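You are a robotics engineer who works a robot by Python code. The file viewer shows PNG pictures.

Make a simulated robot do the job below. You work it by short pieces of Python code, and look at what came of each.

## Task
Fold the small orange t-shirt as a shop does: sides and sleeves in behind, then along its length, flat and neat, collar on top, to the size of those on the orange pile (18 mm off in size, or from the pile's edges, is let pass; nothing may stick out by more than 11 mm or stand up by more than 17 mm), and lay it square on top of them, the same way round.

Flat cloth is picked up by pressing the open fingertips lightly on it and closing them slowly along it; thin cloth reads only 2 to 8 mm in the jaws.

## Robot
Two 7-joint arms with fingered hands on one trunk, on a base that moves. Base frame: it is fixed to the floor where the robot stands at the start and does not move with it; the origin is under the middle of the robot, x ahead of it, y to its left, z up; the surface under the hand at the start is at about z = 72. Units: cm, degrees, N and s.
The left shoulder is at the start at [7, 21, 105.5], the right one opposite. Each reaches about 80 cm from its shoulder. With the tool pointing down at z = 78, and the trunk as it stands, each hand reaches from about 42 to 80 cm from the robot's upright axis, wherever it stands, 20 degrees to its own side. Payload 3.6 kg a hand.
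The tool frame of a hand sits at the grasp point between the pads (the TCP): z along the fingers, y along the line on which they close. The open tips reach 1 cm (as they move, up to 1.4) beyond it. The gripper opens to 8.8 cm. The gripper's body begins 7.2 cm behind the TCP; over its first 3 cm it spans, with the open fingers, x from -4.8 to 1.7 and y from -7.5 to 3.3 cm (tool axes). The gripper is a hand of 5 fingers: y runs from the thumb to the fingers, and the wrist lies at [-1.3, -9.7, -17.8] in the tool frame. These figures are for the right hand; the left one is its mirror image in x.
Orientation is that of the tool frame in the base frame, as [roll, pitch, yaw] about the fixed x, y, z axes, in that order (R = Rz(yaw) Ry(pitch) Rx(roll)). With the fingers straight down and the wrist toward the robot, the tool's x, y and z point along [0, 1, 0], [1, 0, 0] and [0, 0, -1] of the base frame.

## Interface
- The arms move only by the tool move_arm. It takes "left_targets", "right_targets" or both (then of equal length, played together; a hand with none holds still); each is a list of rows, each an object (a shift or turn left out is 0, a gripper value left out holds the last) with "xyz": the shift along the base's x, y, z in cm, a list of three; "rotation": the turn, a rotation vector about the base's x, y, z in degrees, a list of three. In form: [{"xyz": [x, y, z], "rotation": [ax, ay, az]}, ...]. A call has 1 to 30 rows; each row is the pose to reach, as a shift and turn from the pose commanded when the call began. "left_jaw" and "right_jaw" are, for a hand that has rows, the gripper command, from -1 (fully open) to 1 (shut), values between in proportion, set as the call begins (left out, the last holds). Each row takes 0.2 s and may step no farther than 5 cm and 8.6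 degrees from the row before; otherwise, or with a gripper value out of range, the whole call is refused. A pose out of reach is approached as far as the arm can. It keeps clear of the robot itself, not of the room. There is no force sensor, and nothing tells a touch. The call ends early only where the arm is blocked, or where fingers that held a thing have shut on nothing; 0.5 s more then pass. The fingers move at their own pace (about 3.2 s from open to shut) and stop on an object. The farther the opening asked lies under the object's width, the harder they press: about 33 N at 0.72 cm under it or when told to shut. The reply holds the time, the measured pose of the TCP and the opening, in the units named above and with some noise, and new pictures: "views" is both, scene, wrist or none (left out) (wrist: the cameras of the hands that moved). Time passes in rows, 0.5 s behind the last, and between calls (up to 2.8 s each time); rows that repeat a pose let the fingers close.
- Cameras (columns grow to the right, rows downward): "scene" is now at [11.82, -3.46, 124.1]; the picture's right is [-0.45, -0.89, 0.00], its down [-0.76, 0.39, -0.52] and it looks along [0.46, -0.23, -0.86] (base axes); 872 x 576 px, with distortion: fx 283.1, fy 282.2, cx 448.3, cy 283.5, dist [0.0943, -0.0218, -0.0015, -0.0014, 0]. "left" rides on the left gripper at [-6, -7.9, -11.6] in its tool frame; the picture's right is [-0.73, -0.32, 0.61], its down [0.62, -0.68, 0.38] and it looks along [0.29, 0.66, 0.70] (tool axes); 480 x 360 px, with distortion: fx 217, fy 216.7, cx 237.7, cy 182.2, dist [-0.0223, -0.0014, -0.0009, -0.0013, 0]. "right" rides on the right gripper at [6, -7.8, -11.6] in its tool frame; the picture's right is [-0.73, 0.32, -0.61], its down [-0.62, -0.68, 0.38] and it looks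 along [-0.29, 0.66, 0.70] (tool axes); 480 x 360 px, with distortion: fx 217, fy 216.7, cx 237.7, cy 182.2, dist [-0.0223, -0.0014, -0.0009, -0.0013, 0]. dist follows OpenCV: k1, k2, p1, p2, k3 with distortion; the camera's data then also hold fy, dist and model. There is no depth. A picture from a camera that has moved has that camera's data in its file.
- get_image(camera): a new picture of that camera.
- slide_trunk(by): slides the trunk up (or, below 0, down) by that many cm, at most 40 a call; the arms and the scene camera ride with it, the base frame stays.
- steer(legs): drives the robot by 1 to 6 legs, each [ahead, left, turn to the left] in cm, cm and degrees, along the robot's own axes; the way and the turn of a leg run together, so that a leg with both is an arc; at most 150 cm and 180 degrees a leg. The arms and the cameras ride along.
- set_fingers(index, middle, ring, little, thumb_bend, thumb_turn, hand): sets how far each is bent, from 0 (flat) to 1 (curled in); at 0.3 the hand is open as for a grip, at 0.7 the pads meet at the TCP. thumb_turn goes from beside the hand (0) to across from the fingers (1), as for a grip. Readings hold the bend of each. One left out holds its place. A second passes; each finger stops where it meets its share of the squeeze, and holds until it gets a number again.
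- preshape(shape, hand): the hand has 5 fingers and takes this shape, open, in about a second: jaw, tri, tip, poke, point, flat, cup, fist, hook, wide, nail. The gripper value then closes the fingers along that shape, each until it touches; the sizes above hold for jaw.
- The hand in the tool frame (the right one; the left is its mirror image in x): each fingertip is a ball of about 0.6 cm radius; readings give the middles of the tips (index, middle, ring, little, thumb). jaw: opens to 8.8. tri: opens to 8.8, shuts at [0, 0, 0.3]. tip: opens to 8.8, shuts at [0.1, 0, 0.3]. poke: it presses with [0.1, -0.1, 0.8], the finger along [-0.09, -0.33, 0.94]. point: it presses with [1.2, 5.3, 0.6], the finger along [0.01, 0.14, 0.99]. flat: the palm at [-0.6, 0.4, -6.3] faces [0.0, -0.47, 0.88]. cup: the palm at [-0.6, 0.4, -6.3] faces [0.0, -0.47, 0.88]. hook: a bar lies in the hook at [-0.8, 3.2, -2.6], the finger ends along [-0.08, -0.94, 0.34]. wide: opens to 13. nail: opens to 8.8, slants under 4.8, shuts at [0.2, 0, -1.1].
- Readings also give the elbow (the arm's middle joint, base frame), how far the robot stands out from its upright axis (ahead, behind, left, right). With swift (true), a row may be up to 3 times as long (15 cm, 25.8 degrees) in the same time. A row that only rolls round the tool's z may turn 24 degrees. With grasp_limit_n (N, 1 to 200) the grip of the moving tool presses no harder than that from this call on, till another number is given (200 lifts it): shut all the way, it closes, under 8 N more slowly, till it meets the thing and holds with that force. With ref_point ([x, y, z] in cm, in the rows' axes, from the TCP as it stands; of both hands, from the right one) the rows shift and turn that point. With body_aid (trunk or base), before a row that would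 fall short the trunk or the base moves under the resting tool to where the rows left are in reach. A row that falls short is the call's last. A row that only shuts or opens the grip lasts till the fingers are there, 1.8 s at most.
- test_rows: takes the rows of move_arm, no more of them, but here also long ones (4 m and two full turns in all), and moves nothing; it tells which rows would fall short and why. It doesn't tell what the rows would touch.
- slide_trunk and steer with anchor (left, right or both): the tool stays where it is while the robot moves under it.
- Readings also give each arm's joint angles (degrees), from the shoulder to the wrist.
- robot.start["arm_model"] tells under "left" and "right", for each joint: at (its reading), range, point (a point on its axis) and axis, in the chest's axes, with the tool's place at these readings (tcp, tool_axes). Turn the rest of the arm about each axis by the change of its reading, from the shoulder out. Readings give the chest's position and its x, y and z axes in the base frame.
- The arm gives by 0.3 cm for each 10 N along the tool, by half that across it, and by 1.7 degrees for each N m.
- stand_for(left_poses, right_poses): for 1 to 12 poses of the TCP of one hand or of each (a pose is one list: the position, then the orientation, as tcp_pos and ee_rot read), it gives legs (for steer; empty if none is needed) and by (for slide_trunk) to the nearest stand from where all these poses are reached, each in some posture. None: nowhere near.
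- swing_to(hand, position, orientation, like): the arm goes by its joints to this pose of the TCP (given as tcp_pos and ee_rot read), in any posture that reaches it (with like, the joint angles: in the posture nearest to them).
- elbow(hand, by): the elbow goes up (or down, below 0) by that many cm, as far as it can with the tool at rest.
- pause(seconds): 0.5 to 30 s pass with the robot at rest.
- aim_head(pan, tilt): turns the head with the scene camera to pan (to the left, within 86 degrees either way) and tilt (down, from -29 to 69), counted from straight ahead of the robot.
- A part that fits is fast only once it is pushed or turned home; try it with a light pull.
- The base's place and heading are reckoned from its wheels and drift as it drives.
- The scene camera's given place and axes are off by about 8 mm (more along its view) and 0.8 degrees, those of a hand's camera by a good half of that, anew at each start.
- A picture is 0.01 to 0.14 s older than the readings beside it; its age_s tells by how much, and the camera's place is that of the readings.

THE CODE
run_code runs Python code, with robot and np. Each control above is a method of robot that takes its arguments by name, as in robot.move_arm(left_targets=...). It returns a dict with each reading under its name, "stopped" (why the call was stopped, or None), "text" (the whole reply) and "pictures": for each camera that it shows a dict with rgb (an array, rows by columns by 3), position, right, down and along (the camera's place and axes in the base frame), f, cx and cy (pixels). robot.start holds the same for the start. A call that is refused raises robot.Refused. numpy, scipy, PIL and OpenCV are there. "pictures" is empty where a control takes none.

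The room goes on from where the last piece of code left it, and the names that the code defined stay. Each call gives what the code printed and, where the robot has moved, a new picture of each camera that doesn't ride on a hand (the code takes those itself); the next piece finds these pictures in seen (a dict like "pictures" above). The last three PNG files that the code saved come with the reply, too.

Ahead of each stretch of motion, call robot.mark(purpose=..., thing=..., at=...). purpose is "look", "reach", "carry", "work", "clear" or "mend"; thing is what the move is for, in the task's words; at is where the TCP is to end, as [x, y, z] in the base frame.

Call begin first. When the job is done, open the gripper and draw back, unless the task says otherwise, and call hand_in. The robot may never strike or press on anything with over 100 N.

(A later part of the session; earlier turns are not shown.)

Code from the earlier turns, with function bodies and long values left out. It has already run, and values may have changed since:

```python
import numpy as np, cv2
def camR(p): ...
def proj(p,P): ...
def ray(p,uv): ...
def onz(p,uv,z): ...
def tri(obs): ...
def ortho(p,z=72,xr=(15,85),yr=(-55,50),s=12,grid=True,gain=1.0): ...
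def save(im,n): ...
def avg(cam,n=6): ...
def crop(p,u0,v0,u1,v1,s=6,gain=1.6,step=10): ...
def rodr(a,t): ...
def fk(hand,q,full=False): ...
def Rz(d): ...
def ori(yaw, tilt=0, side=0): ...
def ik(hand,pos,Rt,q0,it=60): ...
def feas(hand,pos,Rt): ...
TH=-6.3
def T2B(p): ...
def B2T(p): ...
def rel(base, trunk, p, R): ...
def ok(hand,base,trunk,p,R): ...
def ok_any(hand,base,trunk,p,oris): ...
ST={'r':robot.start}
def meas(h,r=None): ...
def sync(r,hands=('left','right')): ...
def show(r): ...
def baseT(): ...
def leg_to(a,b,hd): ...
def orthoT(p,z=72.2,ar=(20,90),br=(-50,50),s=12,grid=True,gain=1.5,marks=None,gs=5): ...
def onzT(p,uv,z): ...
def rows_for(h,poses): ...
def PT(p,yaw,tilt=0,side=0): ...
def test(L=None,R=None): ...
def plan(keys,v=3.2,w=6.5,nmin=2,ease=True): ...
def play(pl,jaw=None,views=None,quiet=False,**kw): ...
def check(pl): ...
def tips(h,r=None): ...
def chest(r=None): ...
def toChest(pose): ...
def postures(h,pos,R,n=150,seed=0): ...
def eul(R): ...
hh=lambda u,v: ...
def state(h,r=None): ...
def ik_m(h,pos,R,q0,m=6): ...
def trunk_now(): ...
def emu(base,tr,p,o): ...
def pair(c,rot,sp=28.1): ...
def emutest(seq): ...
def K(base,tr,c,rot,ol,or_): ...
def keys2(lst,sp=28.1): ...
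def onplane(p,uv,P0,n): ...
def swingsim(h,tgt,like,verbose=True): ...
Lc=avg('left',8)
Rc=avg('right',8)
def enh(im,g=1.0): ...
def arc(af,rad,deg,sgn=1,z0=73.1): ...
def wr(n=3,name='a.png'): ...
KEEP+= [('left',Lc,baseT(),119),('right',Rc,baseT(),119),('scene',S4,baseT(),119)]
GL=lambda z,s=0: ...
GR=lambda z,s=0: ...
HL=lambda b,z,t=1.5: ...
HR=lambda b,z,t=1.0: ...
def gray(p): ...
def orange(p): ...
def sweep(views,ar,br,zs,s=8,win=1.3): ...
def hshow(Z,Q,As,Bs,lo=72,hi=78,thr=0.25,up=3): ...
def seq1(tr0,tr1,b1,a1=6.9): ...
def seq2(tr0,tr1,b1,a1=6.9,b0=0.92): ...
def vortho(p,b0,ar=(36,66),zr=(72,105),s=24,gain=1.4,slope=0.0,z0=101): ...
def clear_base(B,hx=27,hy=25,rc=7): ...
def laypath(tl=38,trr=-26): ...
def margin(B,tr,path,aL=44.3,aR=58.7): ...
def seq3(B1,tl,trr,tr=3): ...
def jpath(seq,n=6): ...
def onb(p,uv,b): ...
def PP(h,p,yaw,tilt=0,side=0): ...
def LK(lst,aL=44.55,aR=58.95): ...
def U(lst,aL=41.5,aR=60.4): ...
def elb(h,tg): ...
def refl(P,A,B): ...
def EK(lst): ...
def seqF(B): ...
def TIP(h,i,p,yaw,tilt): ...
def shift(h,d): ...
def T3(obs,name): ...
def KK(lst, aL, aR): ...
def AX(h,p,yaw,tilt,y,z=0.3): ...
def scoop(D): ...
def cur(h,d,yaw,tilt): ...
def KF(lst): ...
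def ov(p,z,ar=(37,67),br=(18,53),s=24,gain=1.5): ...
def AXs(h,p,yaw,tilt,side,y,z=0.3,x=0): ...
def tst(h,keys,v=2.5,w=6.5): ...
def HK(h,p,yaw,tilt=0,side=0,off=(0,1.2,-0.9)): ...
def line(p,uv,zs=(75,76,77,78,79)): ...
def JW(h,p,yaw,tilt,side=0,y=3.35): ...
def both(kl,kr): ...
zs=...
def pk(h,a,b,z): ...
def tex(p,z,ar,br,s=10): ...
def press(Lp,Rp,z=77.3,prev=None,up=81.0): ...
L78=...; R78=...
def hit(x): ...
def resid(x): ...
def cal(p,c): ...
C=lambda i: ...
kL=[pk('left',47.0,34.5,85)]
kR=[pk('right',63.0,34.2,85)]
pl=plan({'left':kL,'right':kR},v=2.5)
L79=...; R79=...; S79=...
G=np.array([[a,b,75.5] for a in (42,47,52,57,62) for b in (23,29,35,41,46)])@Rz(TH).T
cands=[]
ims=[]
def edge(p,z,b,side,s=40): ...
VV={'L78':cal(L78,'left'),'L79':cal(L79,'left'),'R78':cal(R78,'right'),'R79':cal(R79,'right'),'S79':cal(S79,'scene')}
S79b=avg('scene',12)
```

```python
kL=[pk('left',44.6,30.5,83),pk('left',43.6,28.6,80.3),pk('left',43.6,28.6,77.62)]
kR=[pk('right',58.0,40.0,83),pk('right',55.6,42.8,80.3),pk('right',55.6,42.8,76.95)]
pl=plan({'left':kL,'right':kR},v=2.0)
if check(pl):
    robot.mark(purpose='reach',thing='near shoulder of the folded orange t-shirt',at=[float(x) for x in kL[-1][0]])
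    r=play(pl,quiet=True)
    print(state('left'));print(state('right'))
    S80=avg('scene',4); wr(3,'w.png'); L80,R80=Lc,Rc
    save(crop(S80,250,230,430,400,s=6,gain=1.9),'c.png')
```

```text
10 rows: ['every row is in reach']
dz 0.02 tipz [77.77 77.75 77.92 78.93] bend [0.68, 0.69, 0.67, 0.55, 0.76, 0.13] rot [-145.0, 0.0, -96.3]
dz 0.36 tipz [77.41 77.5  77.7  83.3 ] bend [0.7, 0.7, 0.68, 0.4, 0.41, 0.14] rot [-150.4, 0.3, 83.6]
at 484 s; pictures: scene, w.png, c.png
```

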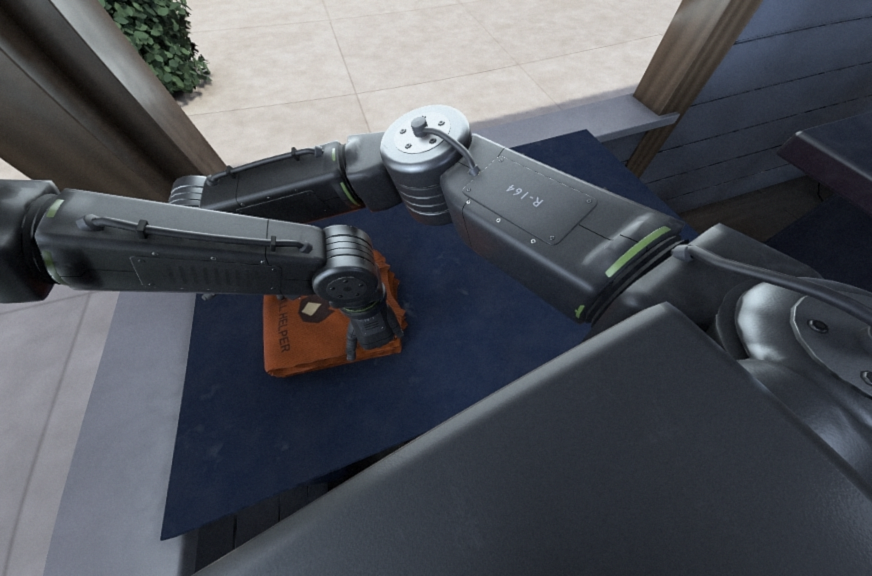

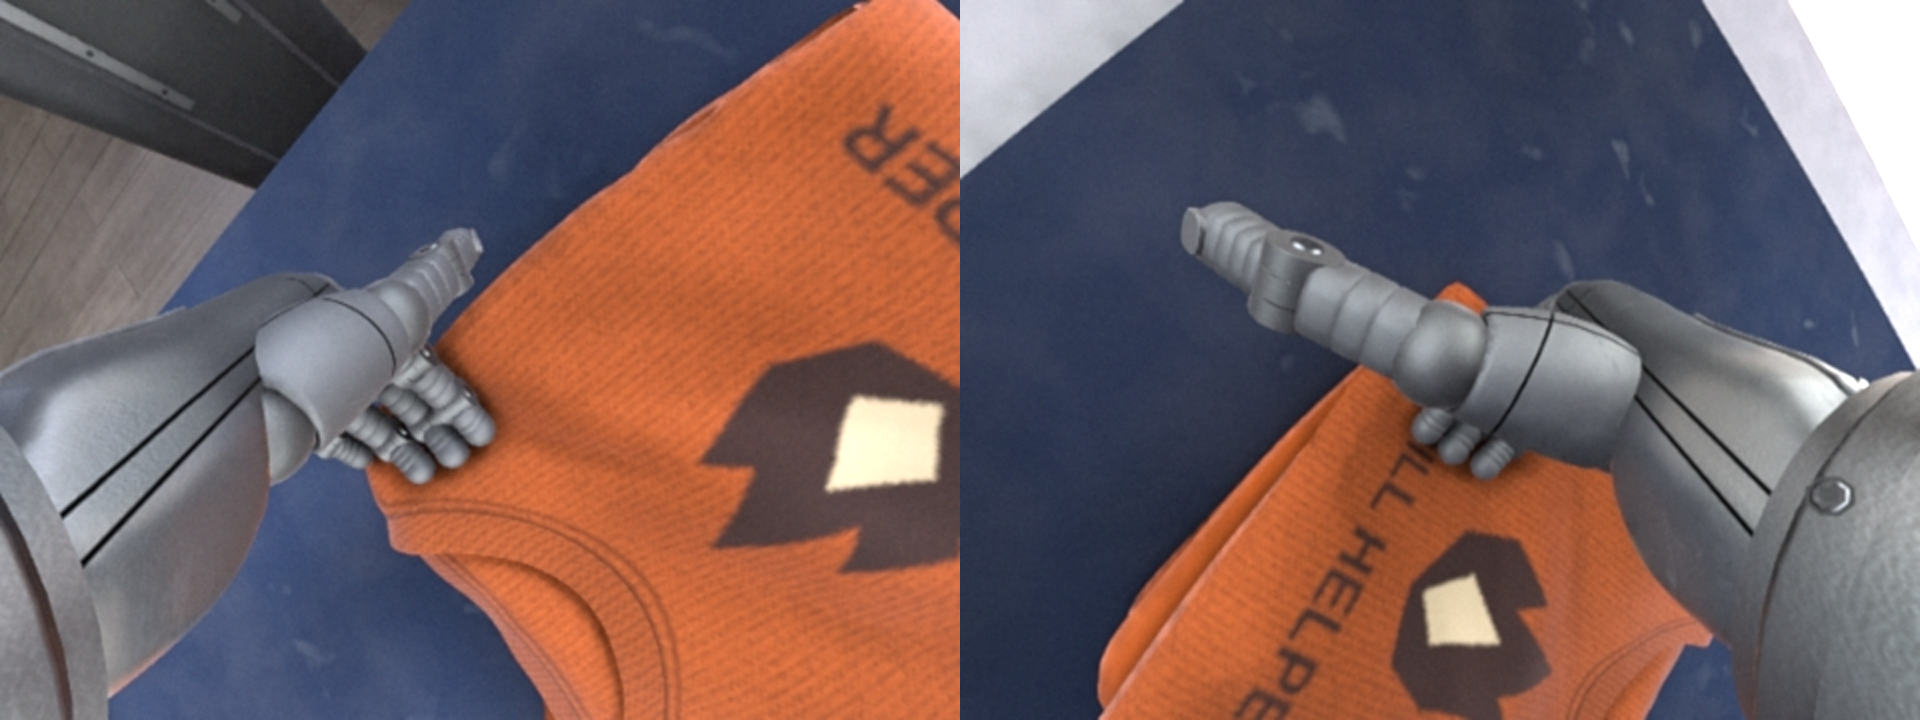

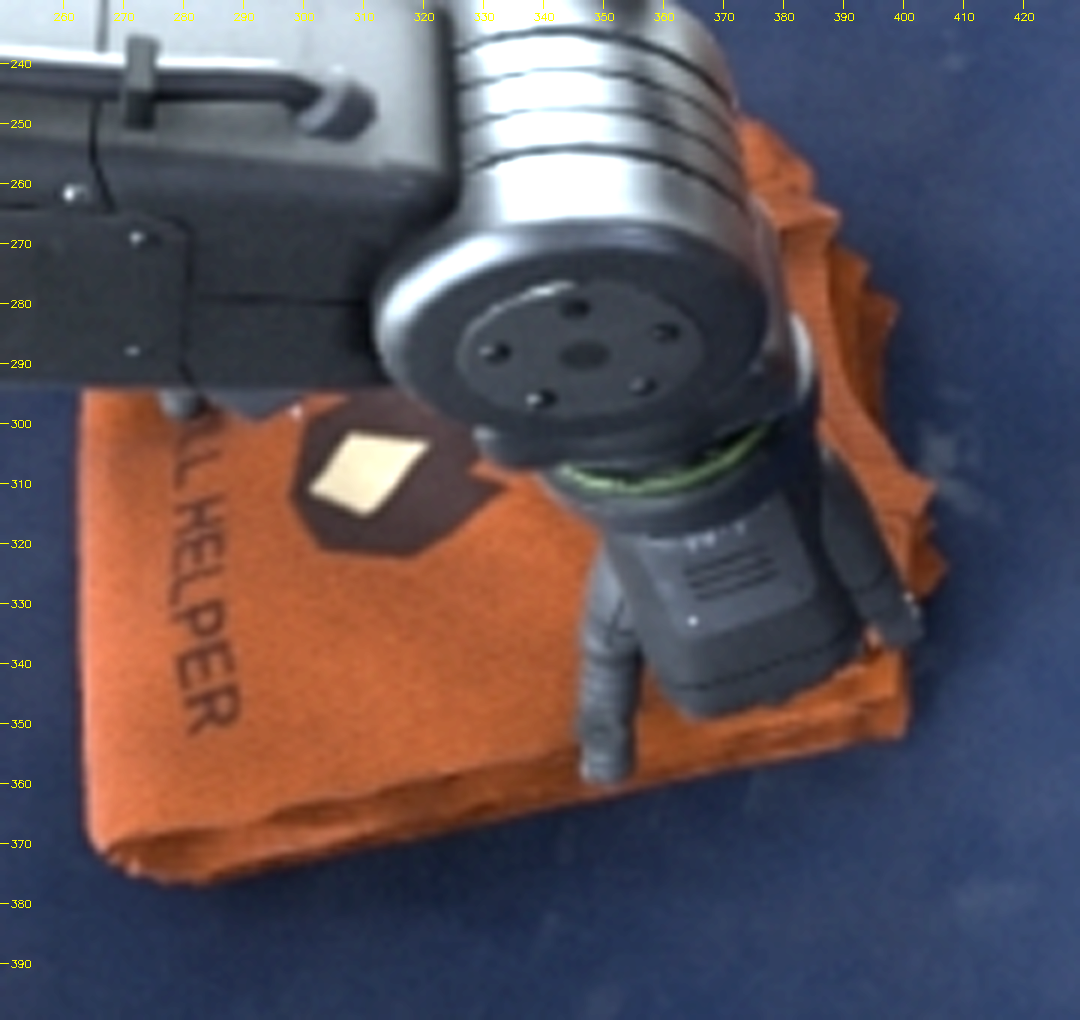

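```python
kL=[pk('left',42.6,29.2,77.58)]
robot.mark(purpose='work',thing='small orange t-shirt (square it on the pile)',at=[float(x) for x in kL[-1][0]])
r=play(plan({'left':kL},v=0.45),quiet=True)
print(state('left'));print(state('right'))
S81=avg('scene',5); wr(3,'w.png'); L81,R81=Lc,Rc
save(np.hstack([crop(S80,360,235,420,365,s=8,gain=1.9),crop(S81,360,235,420,365,s=8,gain=1.9)]),'c.png')
save(np.vstack([np.hstack([ov(cal(p,'left'),77.8,(37,62),(20,52),s=22,gain=1.2) for p in (L80,L81)]),np.hstack([ov(cal(p,'right'),77.8,(37,62),(20,52),s=22,gain=1.2) for p in (R80,R81)])]),'o.png')
```

```text
dz 0.07 tipz [77.78 77.77 77.94 78.93] bend [0.69, 0.69, 0.67, 0.55, 0.76, 0.13] rot [-145.0, -0.1, -96.4]
dz 0.35 tipz [77.4  77.49 77.69 83.27] bend [0.7, 0.7, 0.68, 0.4, 0.41, 0.14] rot [-150.5, 0.4, 83.5]
at 486 s; pictures: scene, w.png, c.png, o.png
```

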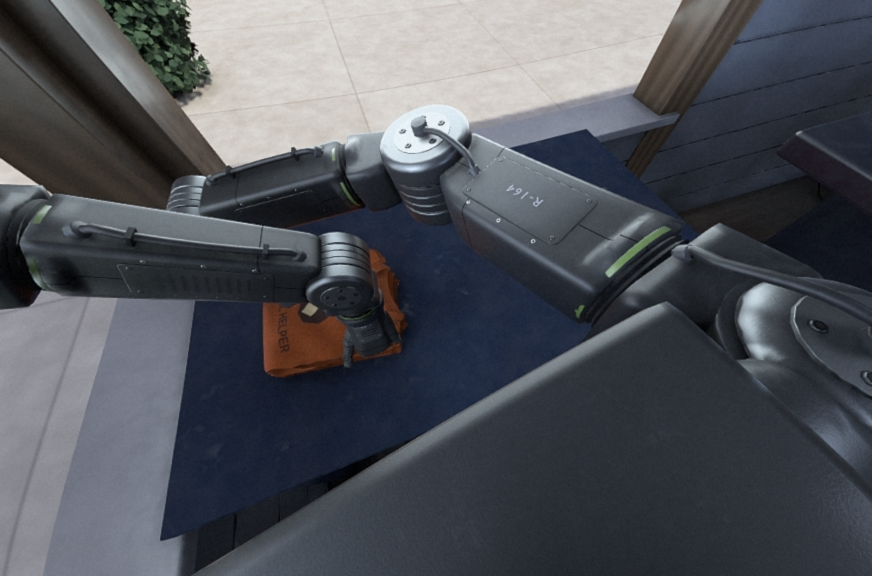

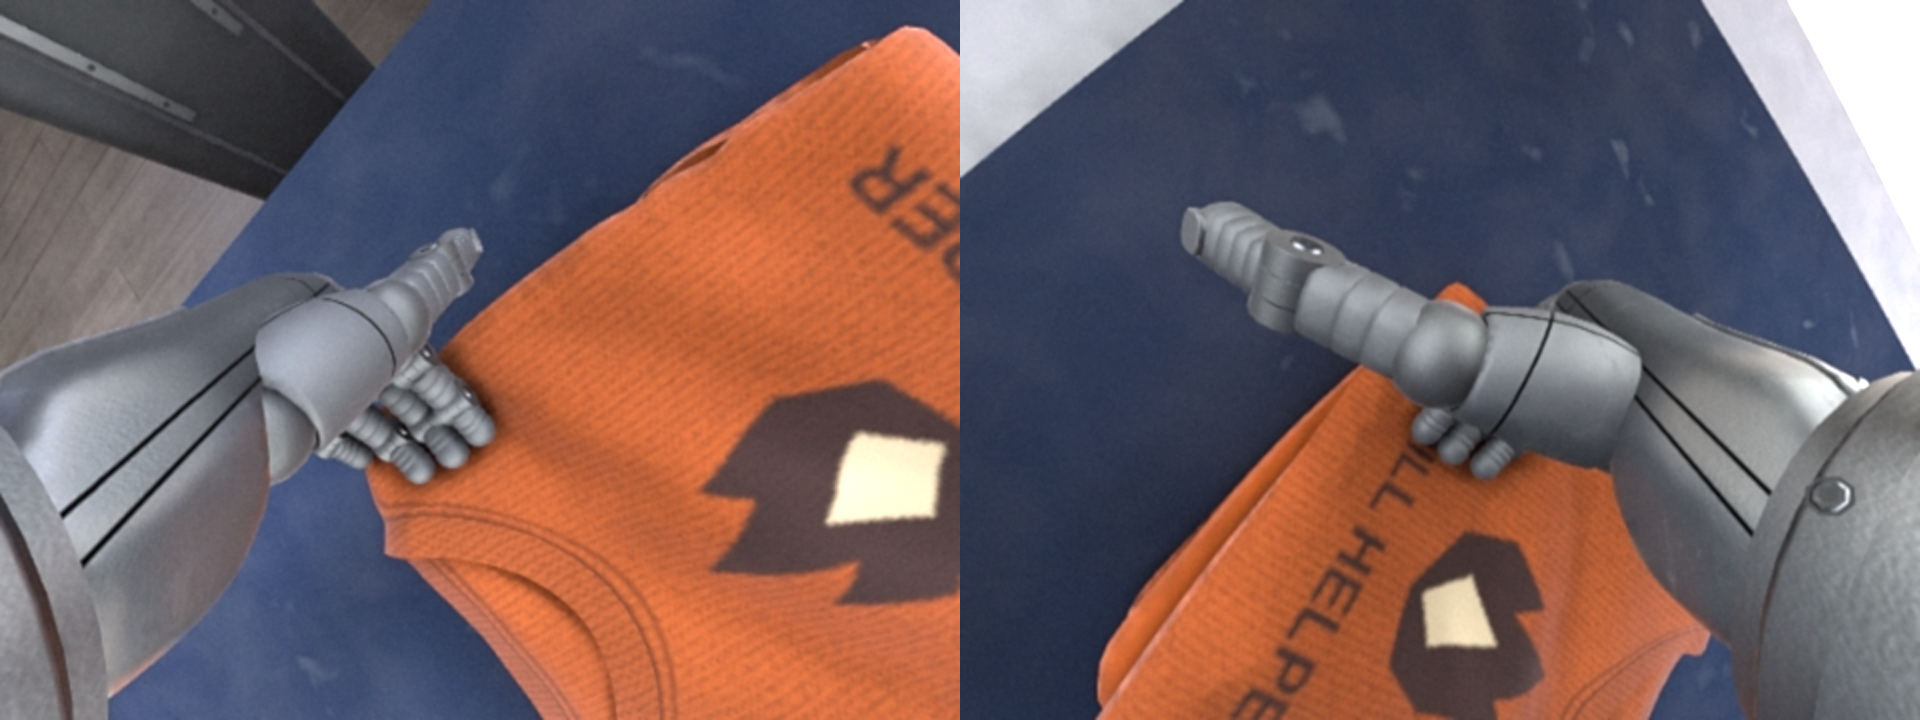

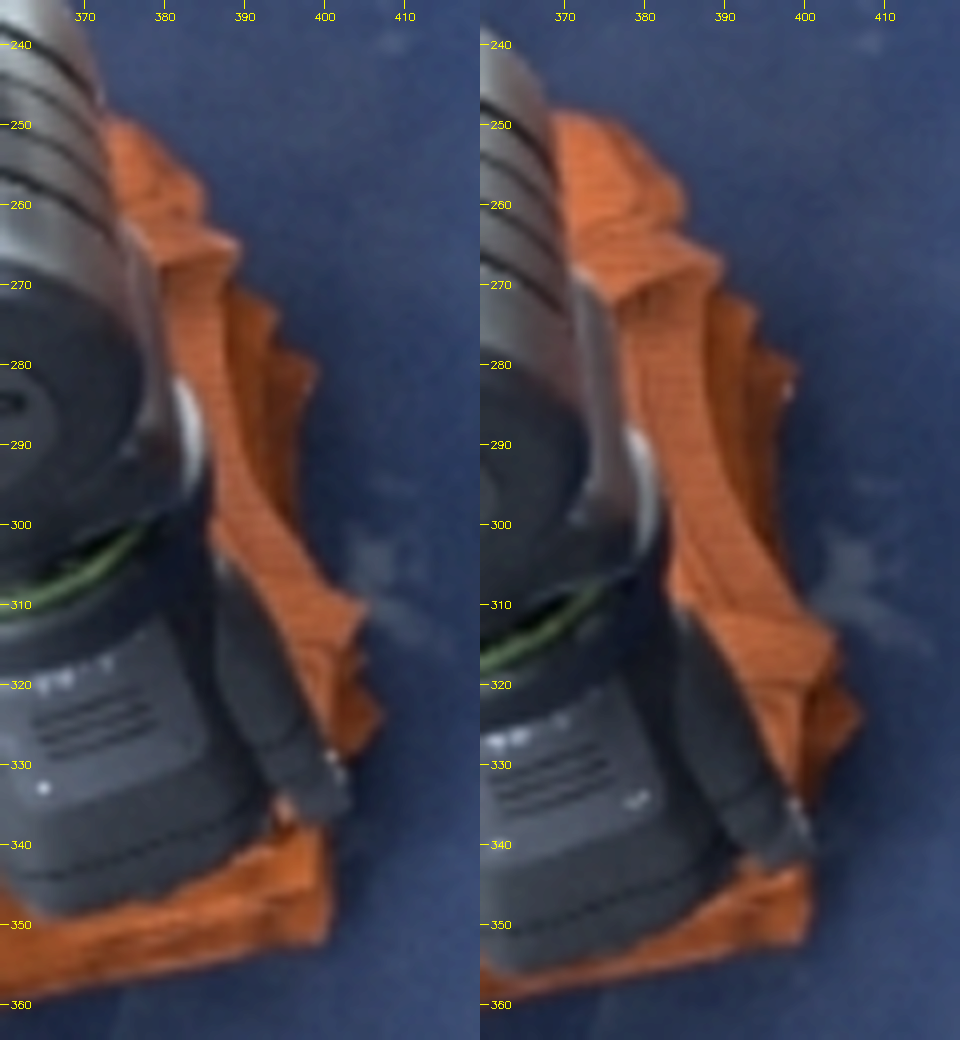

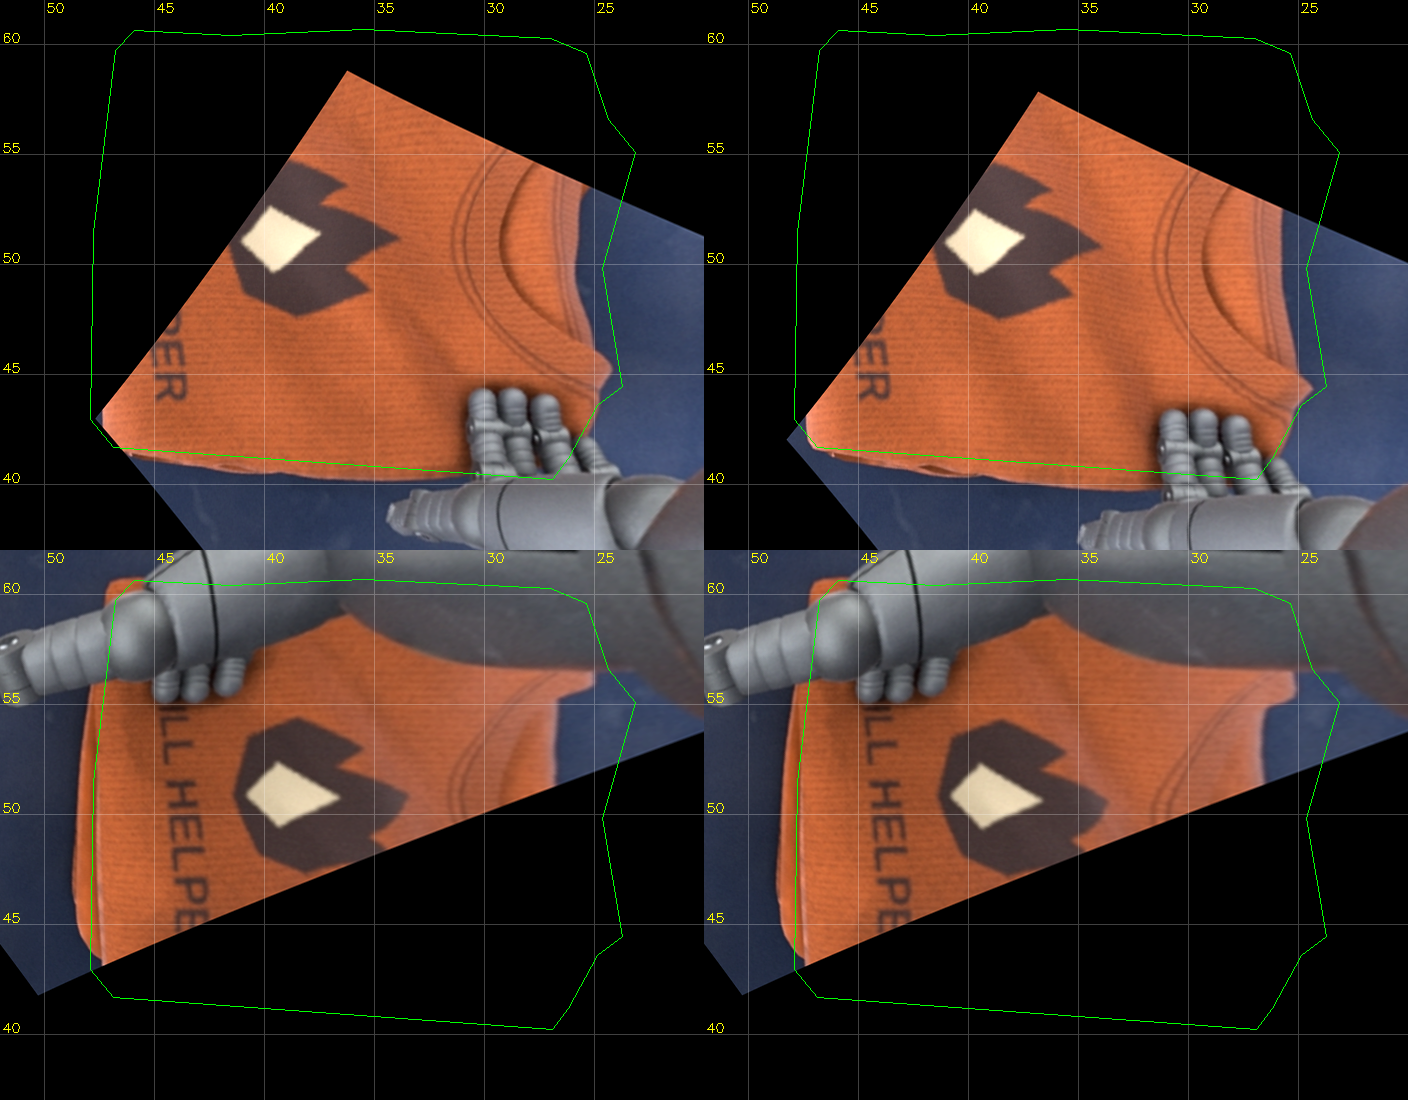

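```python
kR=[pk('right',55.6,42.8,80.2),pk('right',58.0,38.5,82.0),pk('right',62.0,29.5,82.0)]
kL=[pk('left',42.6,29.2,77.3)]*3
pl=plan({'left':kL,'right':kR},v=2.5)
if check(pl):
    robot.mark(purpose='reach',thing='far shoulder of the folded orange t-shirt',at=[float(x) for x in kR[-1][0]])
    r=play(pl,quiet=True)
    r=robot.set_fingers(index=0.22,middle=0.22,ring=0.22,little=0.22,hand='right'); ST['r']=r
    print(state('left')); print(r['right_fingertips'],tips('right'))
    S82=avg('scene',4); wr(4,'w.png'); L82,R82=Lc,Rc
    save(np.hstack([ov(cal(L82,'left'),77.8,(37,66),(20,52),s=24,gain=1.2),ov(cal(R82,'right'),77.8,(37,66),(20,52),s=24,gain=1.2)]),'o.png')
    print(B2T(cal(R82,'right')['position']))
    for b in np.arange(25,47,1.5): print('b %.1f near %.2f far %.2f'%(b,edge(cal(L82,'left'),77.8,b,-1),edge(cal(R82,'right'),77.8,b,1)))
```

```text
10 rows: ['every row is in reach']
dz 0.12 tipz [77.5  77.63 77.7  78.72] bend [0.7, 0.7, 0.68, 0.55, 0.76, 0.13] rot [-145.1, 0.0, -96.3]
[[0.45, 3.38, 0.47], [-0.93, 3.37, 0.81], [-2.18, 3.44, 0.24], [-3.72, 5.09, -1.81], [8.43, -2.39, -4.73]] [[64.03 31.   80.56]
 [63.85 29.62 80.27]
 [64.2  28.37 80.73]
 [66.65 26.83 81.67]
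 [61.68 38.99 87.96]]
[60.51 36.9  97.21]
b 25.0 near 43.57 far nan
b 26.5 near nan far 61.65
b 28.0 near nan far 61.37
b 29.5 near nan far 61.20
b 31.0 near nan far 61.20
b 32.5 near 39.75 far 61.27
b 34.0 near 39.77 far 61.35
b 35.5 near 39.87 far 61.47
b 37.0 near 40.00 far 61.50
b 38.5 near 40.20 far 61.35
b 40.0 near 40.35 far 61.40
b 41.5 near 40.40 far 61.45
b 43.0 near 40.72 far 61.30
b 44.5 near 40.92 far 60.97
b 46.0 near 41.25 far 60.85
at 490 s; pictures: scene, w.png, o.png
```

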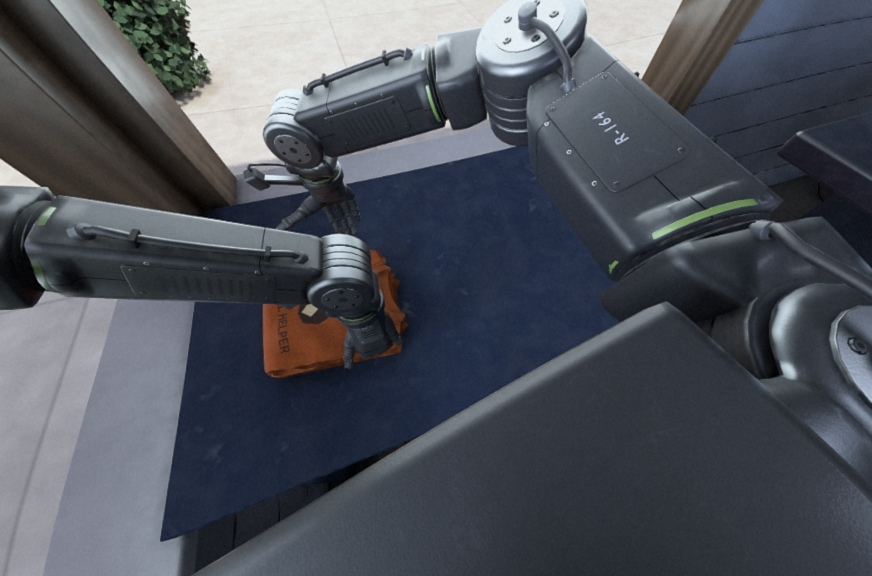

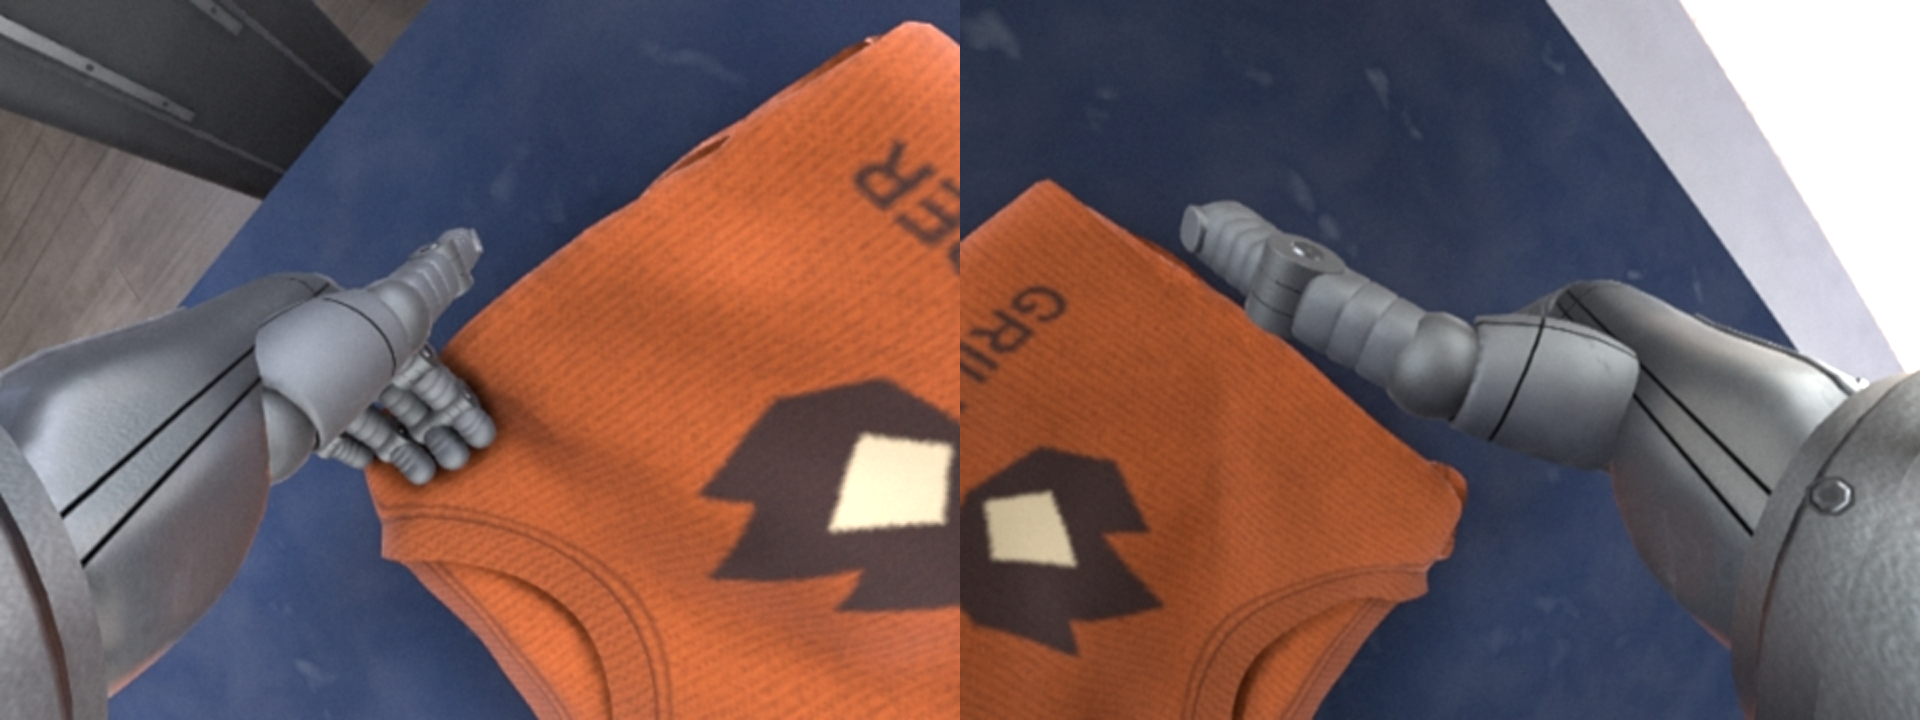

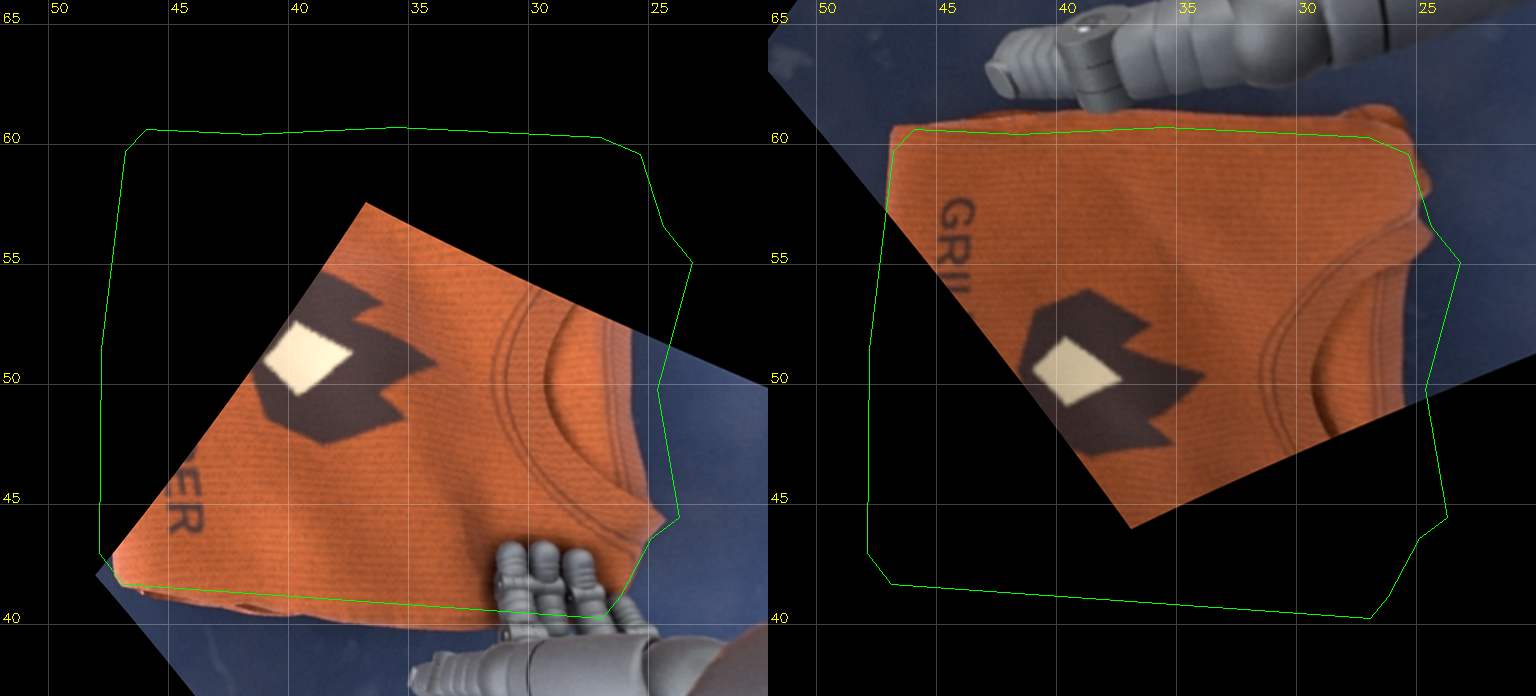

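```python
g=robot.get_image(camera='right'); print(list(g.keys())); print(g['text'][:1500])
```

```text
['stopped', 'text', 'taken', 'pictures']
taken
at 490 s; pictures: none, as the robot has not moved
```

```python
r=play(plan({'right':[shift('right',(-0.8,-1.3,-2.2))]},v=2.0),quiet=True)
print(r['right_fingertips'],r['right_bend'],tips('right'))
```

```text
[[0.64, 5.57, -0.05], [-0.88, 5.89, 0.3], [-2.42, 5.99, -0.27], [-3.76, 5.38, -1.95], [8.43, -2.39, -4.73]] [0.24, 0.24, 0.22, 0.21, 0.4, 0.19] [[65.39 29.87 77.74]
 [65.49 28.35 77.28]
 [65.86 26.81 77.72]
 [66.17 25.47 79.48]
 [60.88 37.67 85.79]]
at 491 s; pictures: scene
```

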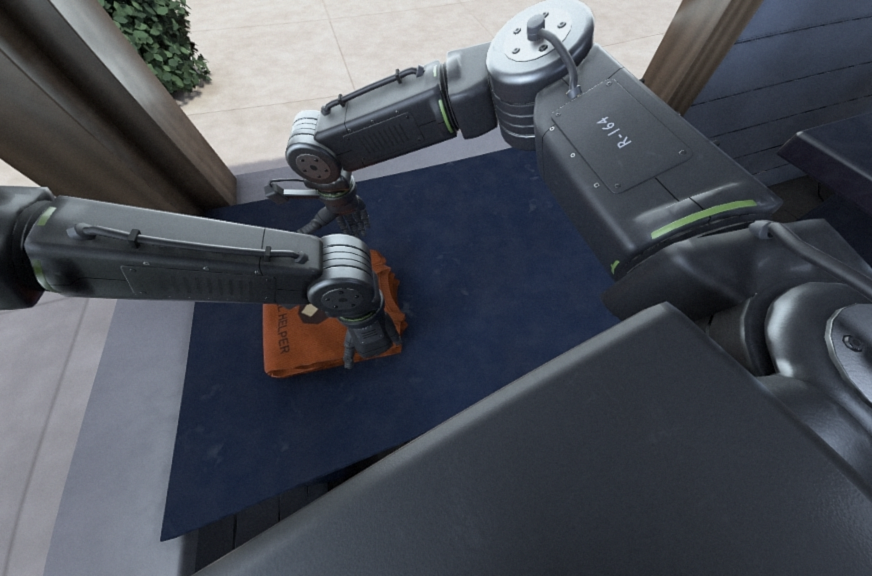

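```python
oW=np.array([-0.88,6.05,0.25])
def wk(a,b,z,yaw=-8): return HK('right',(a,b,z),yaw,-30,0,oW)
k=wk(60.7,27.5,76.55); print(np.array([B2T(k[0]+k[1]@np.array(t)) for t in r['right_fingertips']]).round(2))
kR=[wk(62.8,27.5,76.55),wk(60.7,27.5,76.55)]
pl=plan({'right':kR},v=1.0,w=4)
if check(pl):
    robot.mark(purpose='work',thing='far edge of the small orange t-shirt (push it flush)',at=[float(x) for x in kR[-1][0]])
    r=play(pl,quiet=True)
    print(state('left')); print(state('right'),tips('right'))
    S83=avg('scene',4); wr(4,'w.png'); L83,R83=Lc,Rc
    save(np.hstack([ov(cal(L83,'left'),77.8,(37,66),(20,52),s=24,gain=1.2),ov(cal(R83,'right'),77.8,(37,66),(20,52),s=24,gain=1.2)]),'o.png')
    save(np.hstack([crop(S82,360,235,420,365,s=7,gain=1.9),crop(S83,360,235,420,365,s=7,gain=1.9)]),'c.png')
```

```text
[[60.65 29.04 77.05]
 [60.54 27.52 76.59]
 [60.69 25.95 77.03]
 [60.81 24.58 78.79]
 [57.22 37.39 85.08]]
7 rows: ['every row is in reach']
dz 0.12 tipz [77.5  77.63 77.7  78.72] bend [0.7, 0.7, 0.68, 0.55, 0.76, 0.13] rot [-145.1, 0.0, -96.3]
dz -0.01 tipz [77.02 76.67 77.03 85.07] bend [0.24, 0.22, 0.22, 0.21, 0.4, 0.19] rot [-149.8, 0.0, 75.8] [[60.68 29.23 77.02]
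 [60.86 27.65 76.67]
 [60.69 26.16 77.03]
 [60.86 24.76 78.76]
 [57.27 37.57 85.07]]
at 493 s; pictures: scene, w.png, o.png, c.png
```

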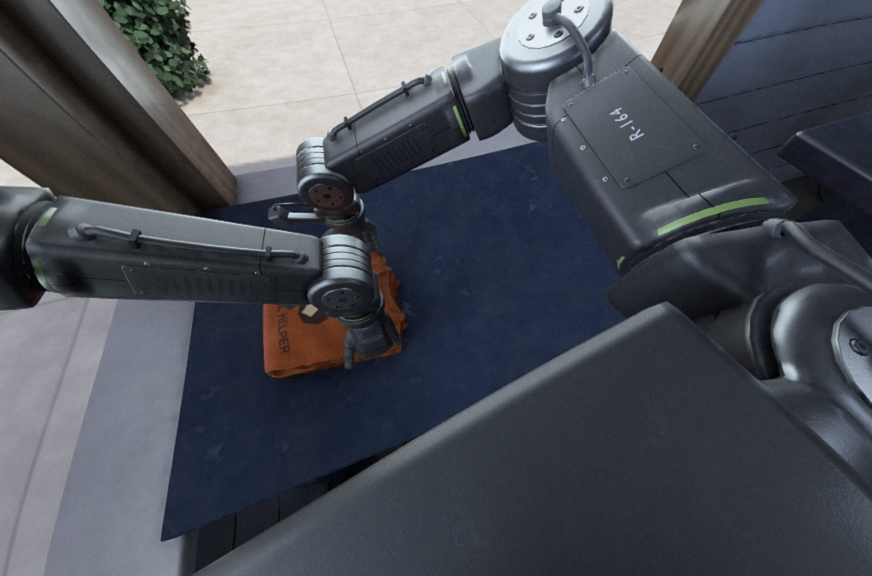

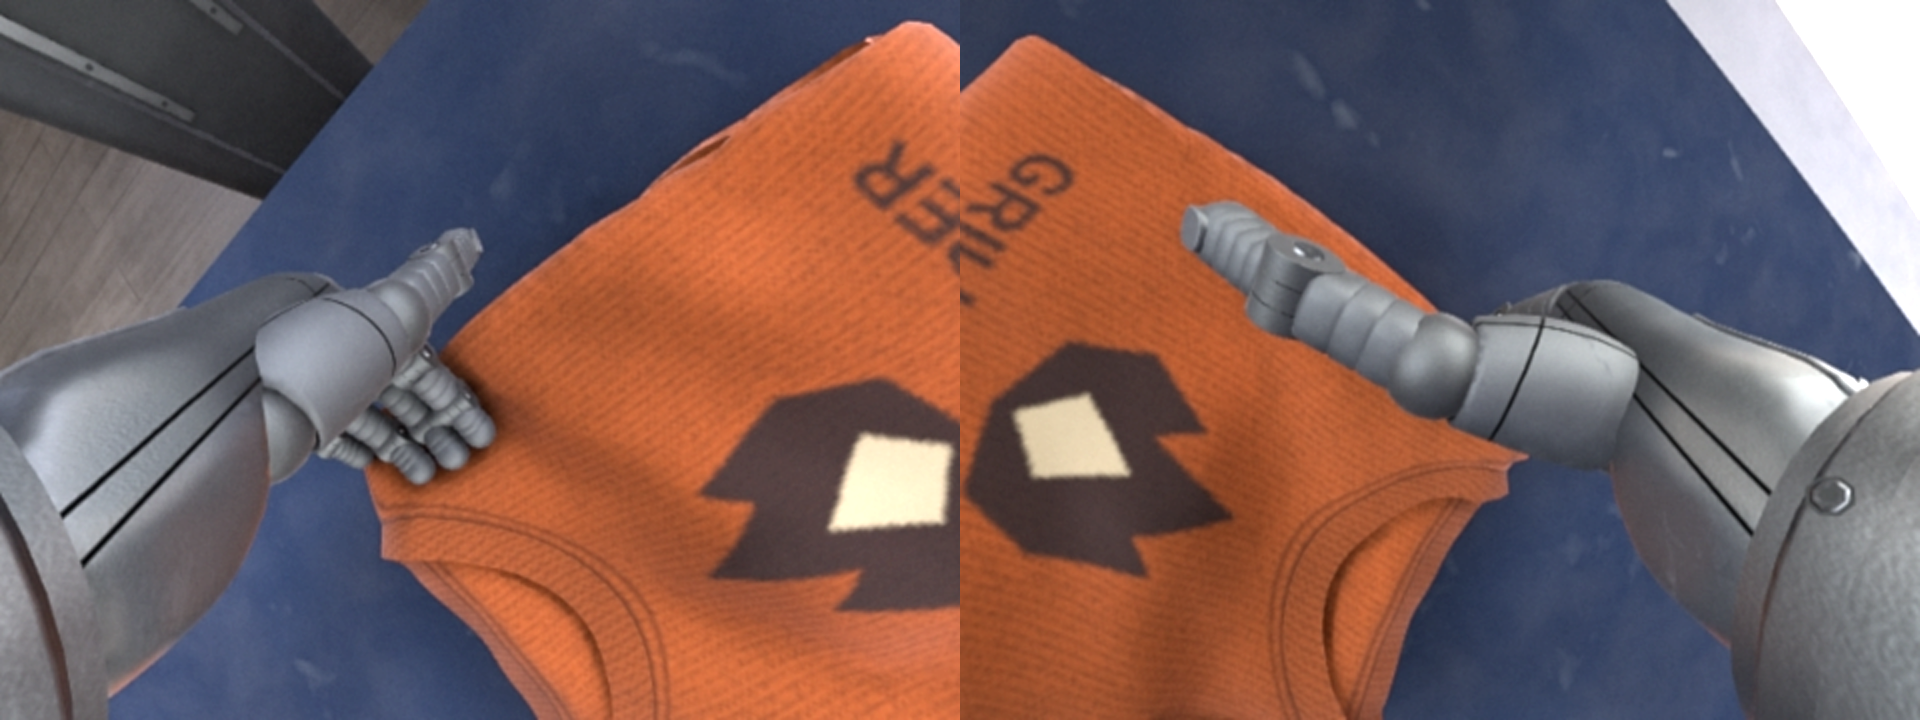

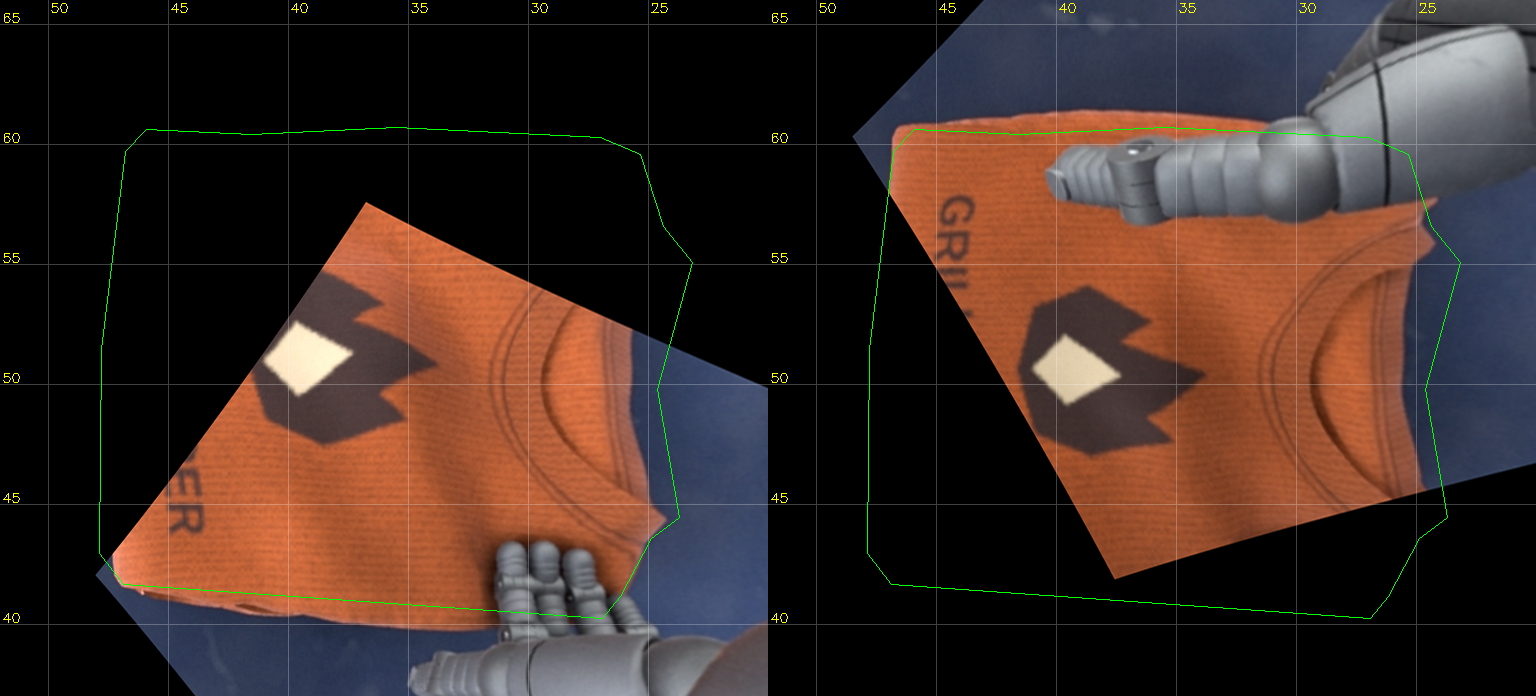

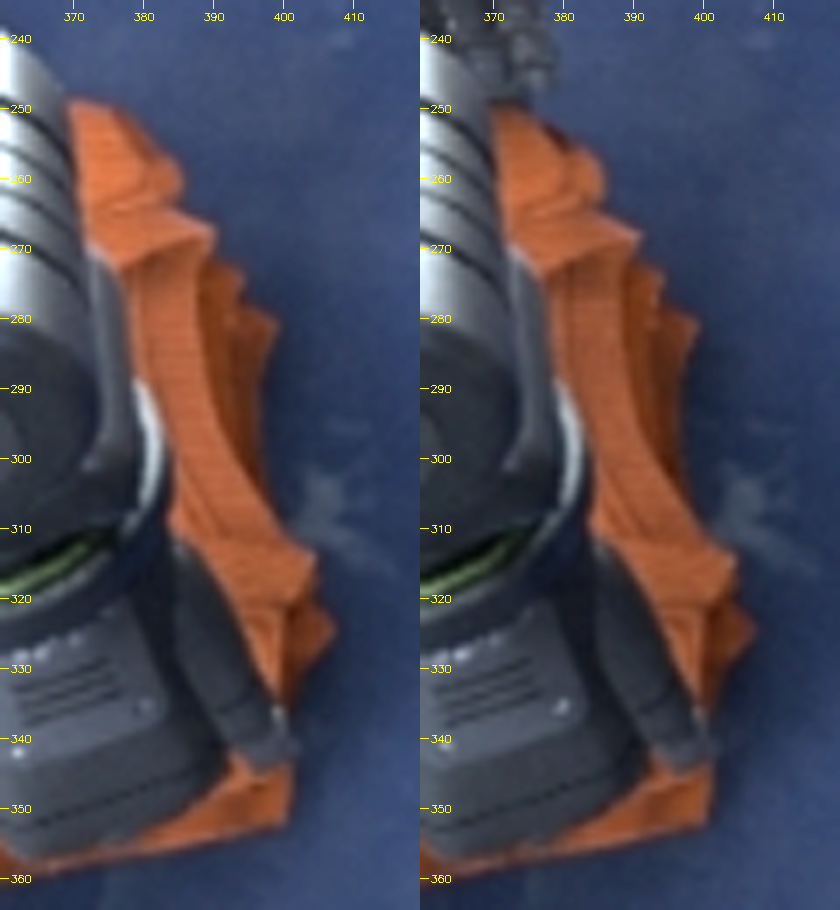

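```python
kR=[wk(62.9,27.6,76.65),wk(64.6,30.5,77.2,-5),wk(65.5,33.5,77.5,-5)]
kL=[pk('left',42.6,29.2,80.2),pk('left',42.0,31.0,82.6),pk('left',41.0,33.5,83.0)]
pl=plan({'left':kL,'right':kR},v=2.0)
if check(pl):
    robot.mark(purpose='reach',thing='both sides of the folded orange t-shirt',at=[float(x) for x in kR[-1][0]])
    r=play(pl,quiet=True)
    r=robot.set_fingers(index=0.22,middle=0.22,ring=0.22,little=0.22,hand='left'); ST['r']=r
    print(r['left_fingertips'],tips('left'))
    S84=avg('scene',4); wr(4,'w.png'); L84,R84=Lc,Rc
    l,rr=cal(L84,'left'),cal(R84,'right')
    save(np.hstack([ov(l,77.8,(37,66),(20,52),s=24,gain=1.2),ov(rr,77.8,(37,66),(20,52),s=24,gain=1.2)]),'o.png')
    print(B2T(l['position']),B2T(rr['position']))
    for b in np.arange(25,47,1.5): print('b %.1f near %.2f far %.2f'%(b,edge(l,77.8,b,-1),edge(rr,77.8,b,1)))
    Z,Q,As,Bs=sweep([l,rr],(38,65),(22,50),zs); save(hshow(Z,Q,As,Bs,75,82,up=4),'h.png')
```

```text
7 rows: ['every row is in reach']
[[-0.5, 3.5, 0.63], [0.79, 3.45, 0.8], [2.32, 3.54, 0.4], [4.03, 4.37, -1.51], [-4.1, 4.13, -3.5]] [[39.16 35.04 81.25]
 [39.29 33.75 81.14]
 [38.99 32.22 81.41]
 [37.22 30.51 82.5 ]
 [36.27 38.64 84.27]]
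[41.5  40.8  97.57] [60.26 41.4  95.24]
b 25.0 near nan far 60.35
b 26.5 near 40.05 far 61.05
b 28.0 near 40.07 far 60.92
b 29.5 near 39.85 far 61.00
b 31.0 near 39.80 far 61.07
b 32.5 near nan far 61.15
b 34.0 near nan far 61.27
b 35.5 near 39.90 far 61.40
b 37.0 near 40.10 far nan
b 38.5 near 40.30 far 61.50
b 40.0 near 40.22 far 61.37
b 41.5 near 40.25 far 61.25
b 43.0 near 40.55 far nan
b 44.5 near 40.70 far 61.00
b 46.0 near 41.07 far 60.85
at 497 s; pictures: scene, w.png, o.png, h.png
```

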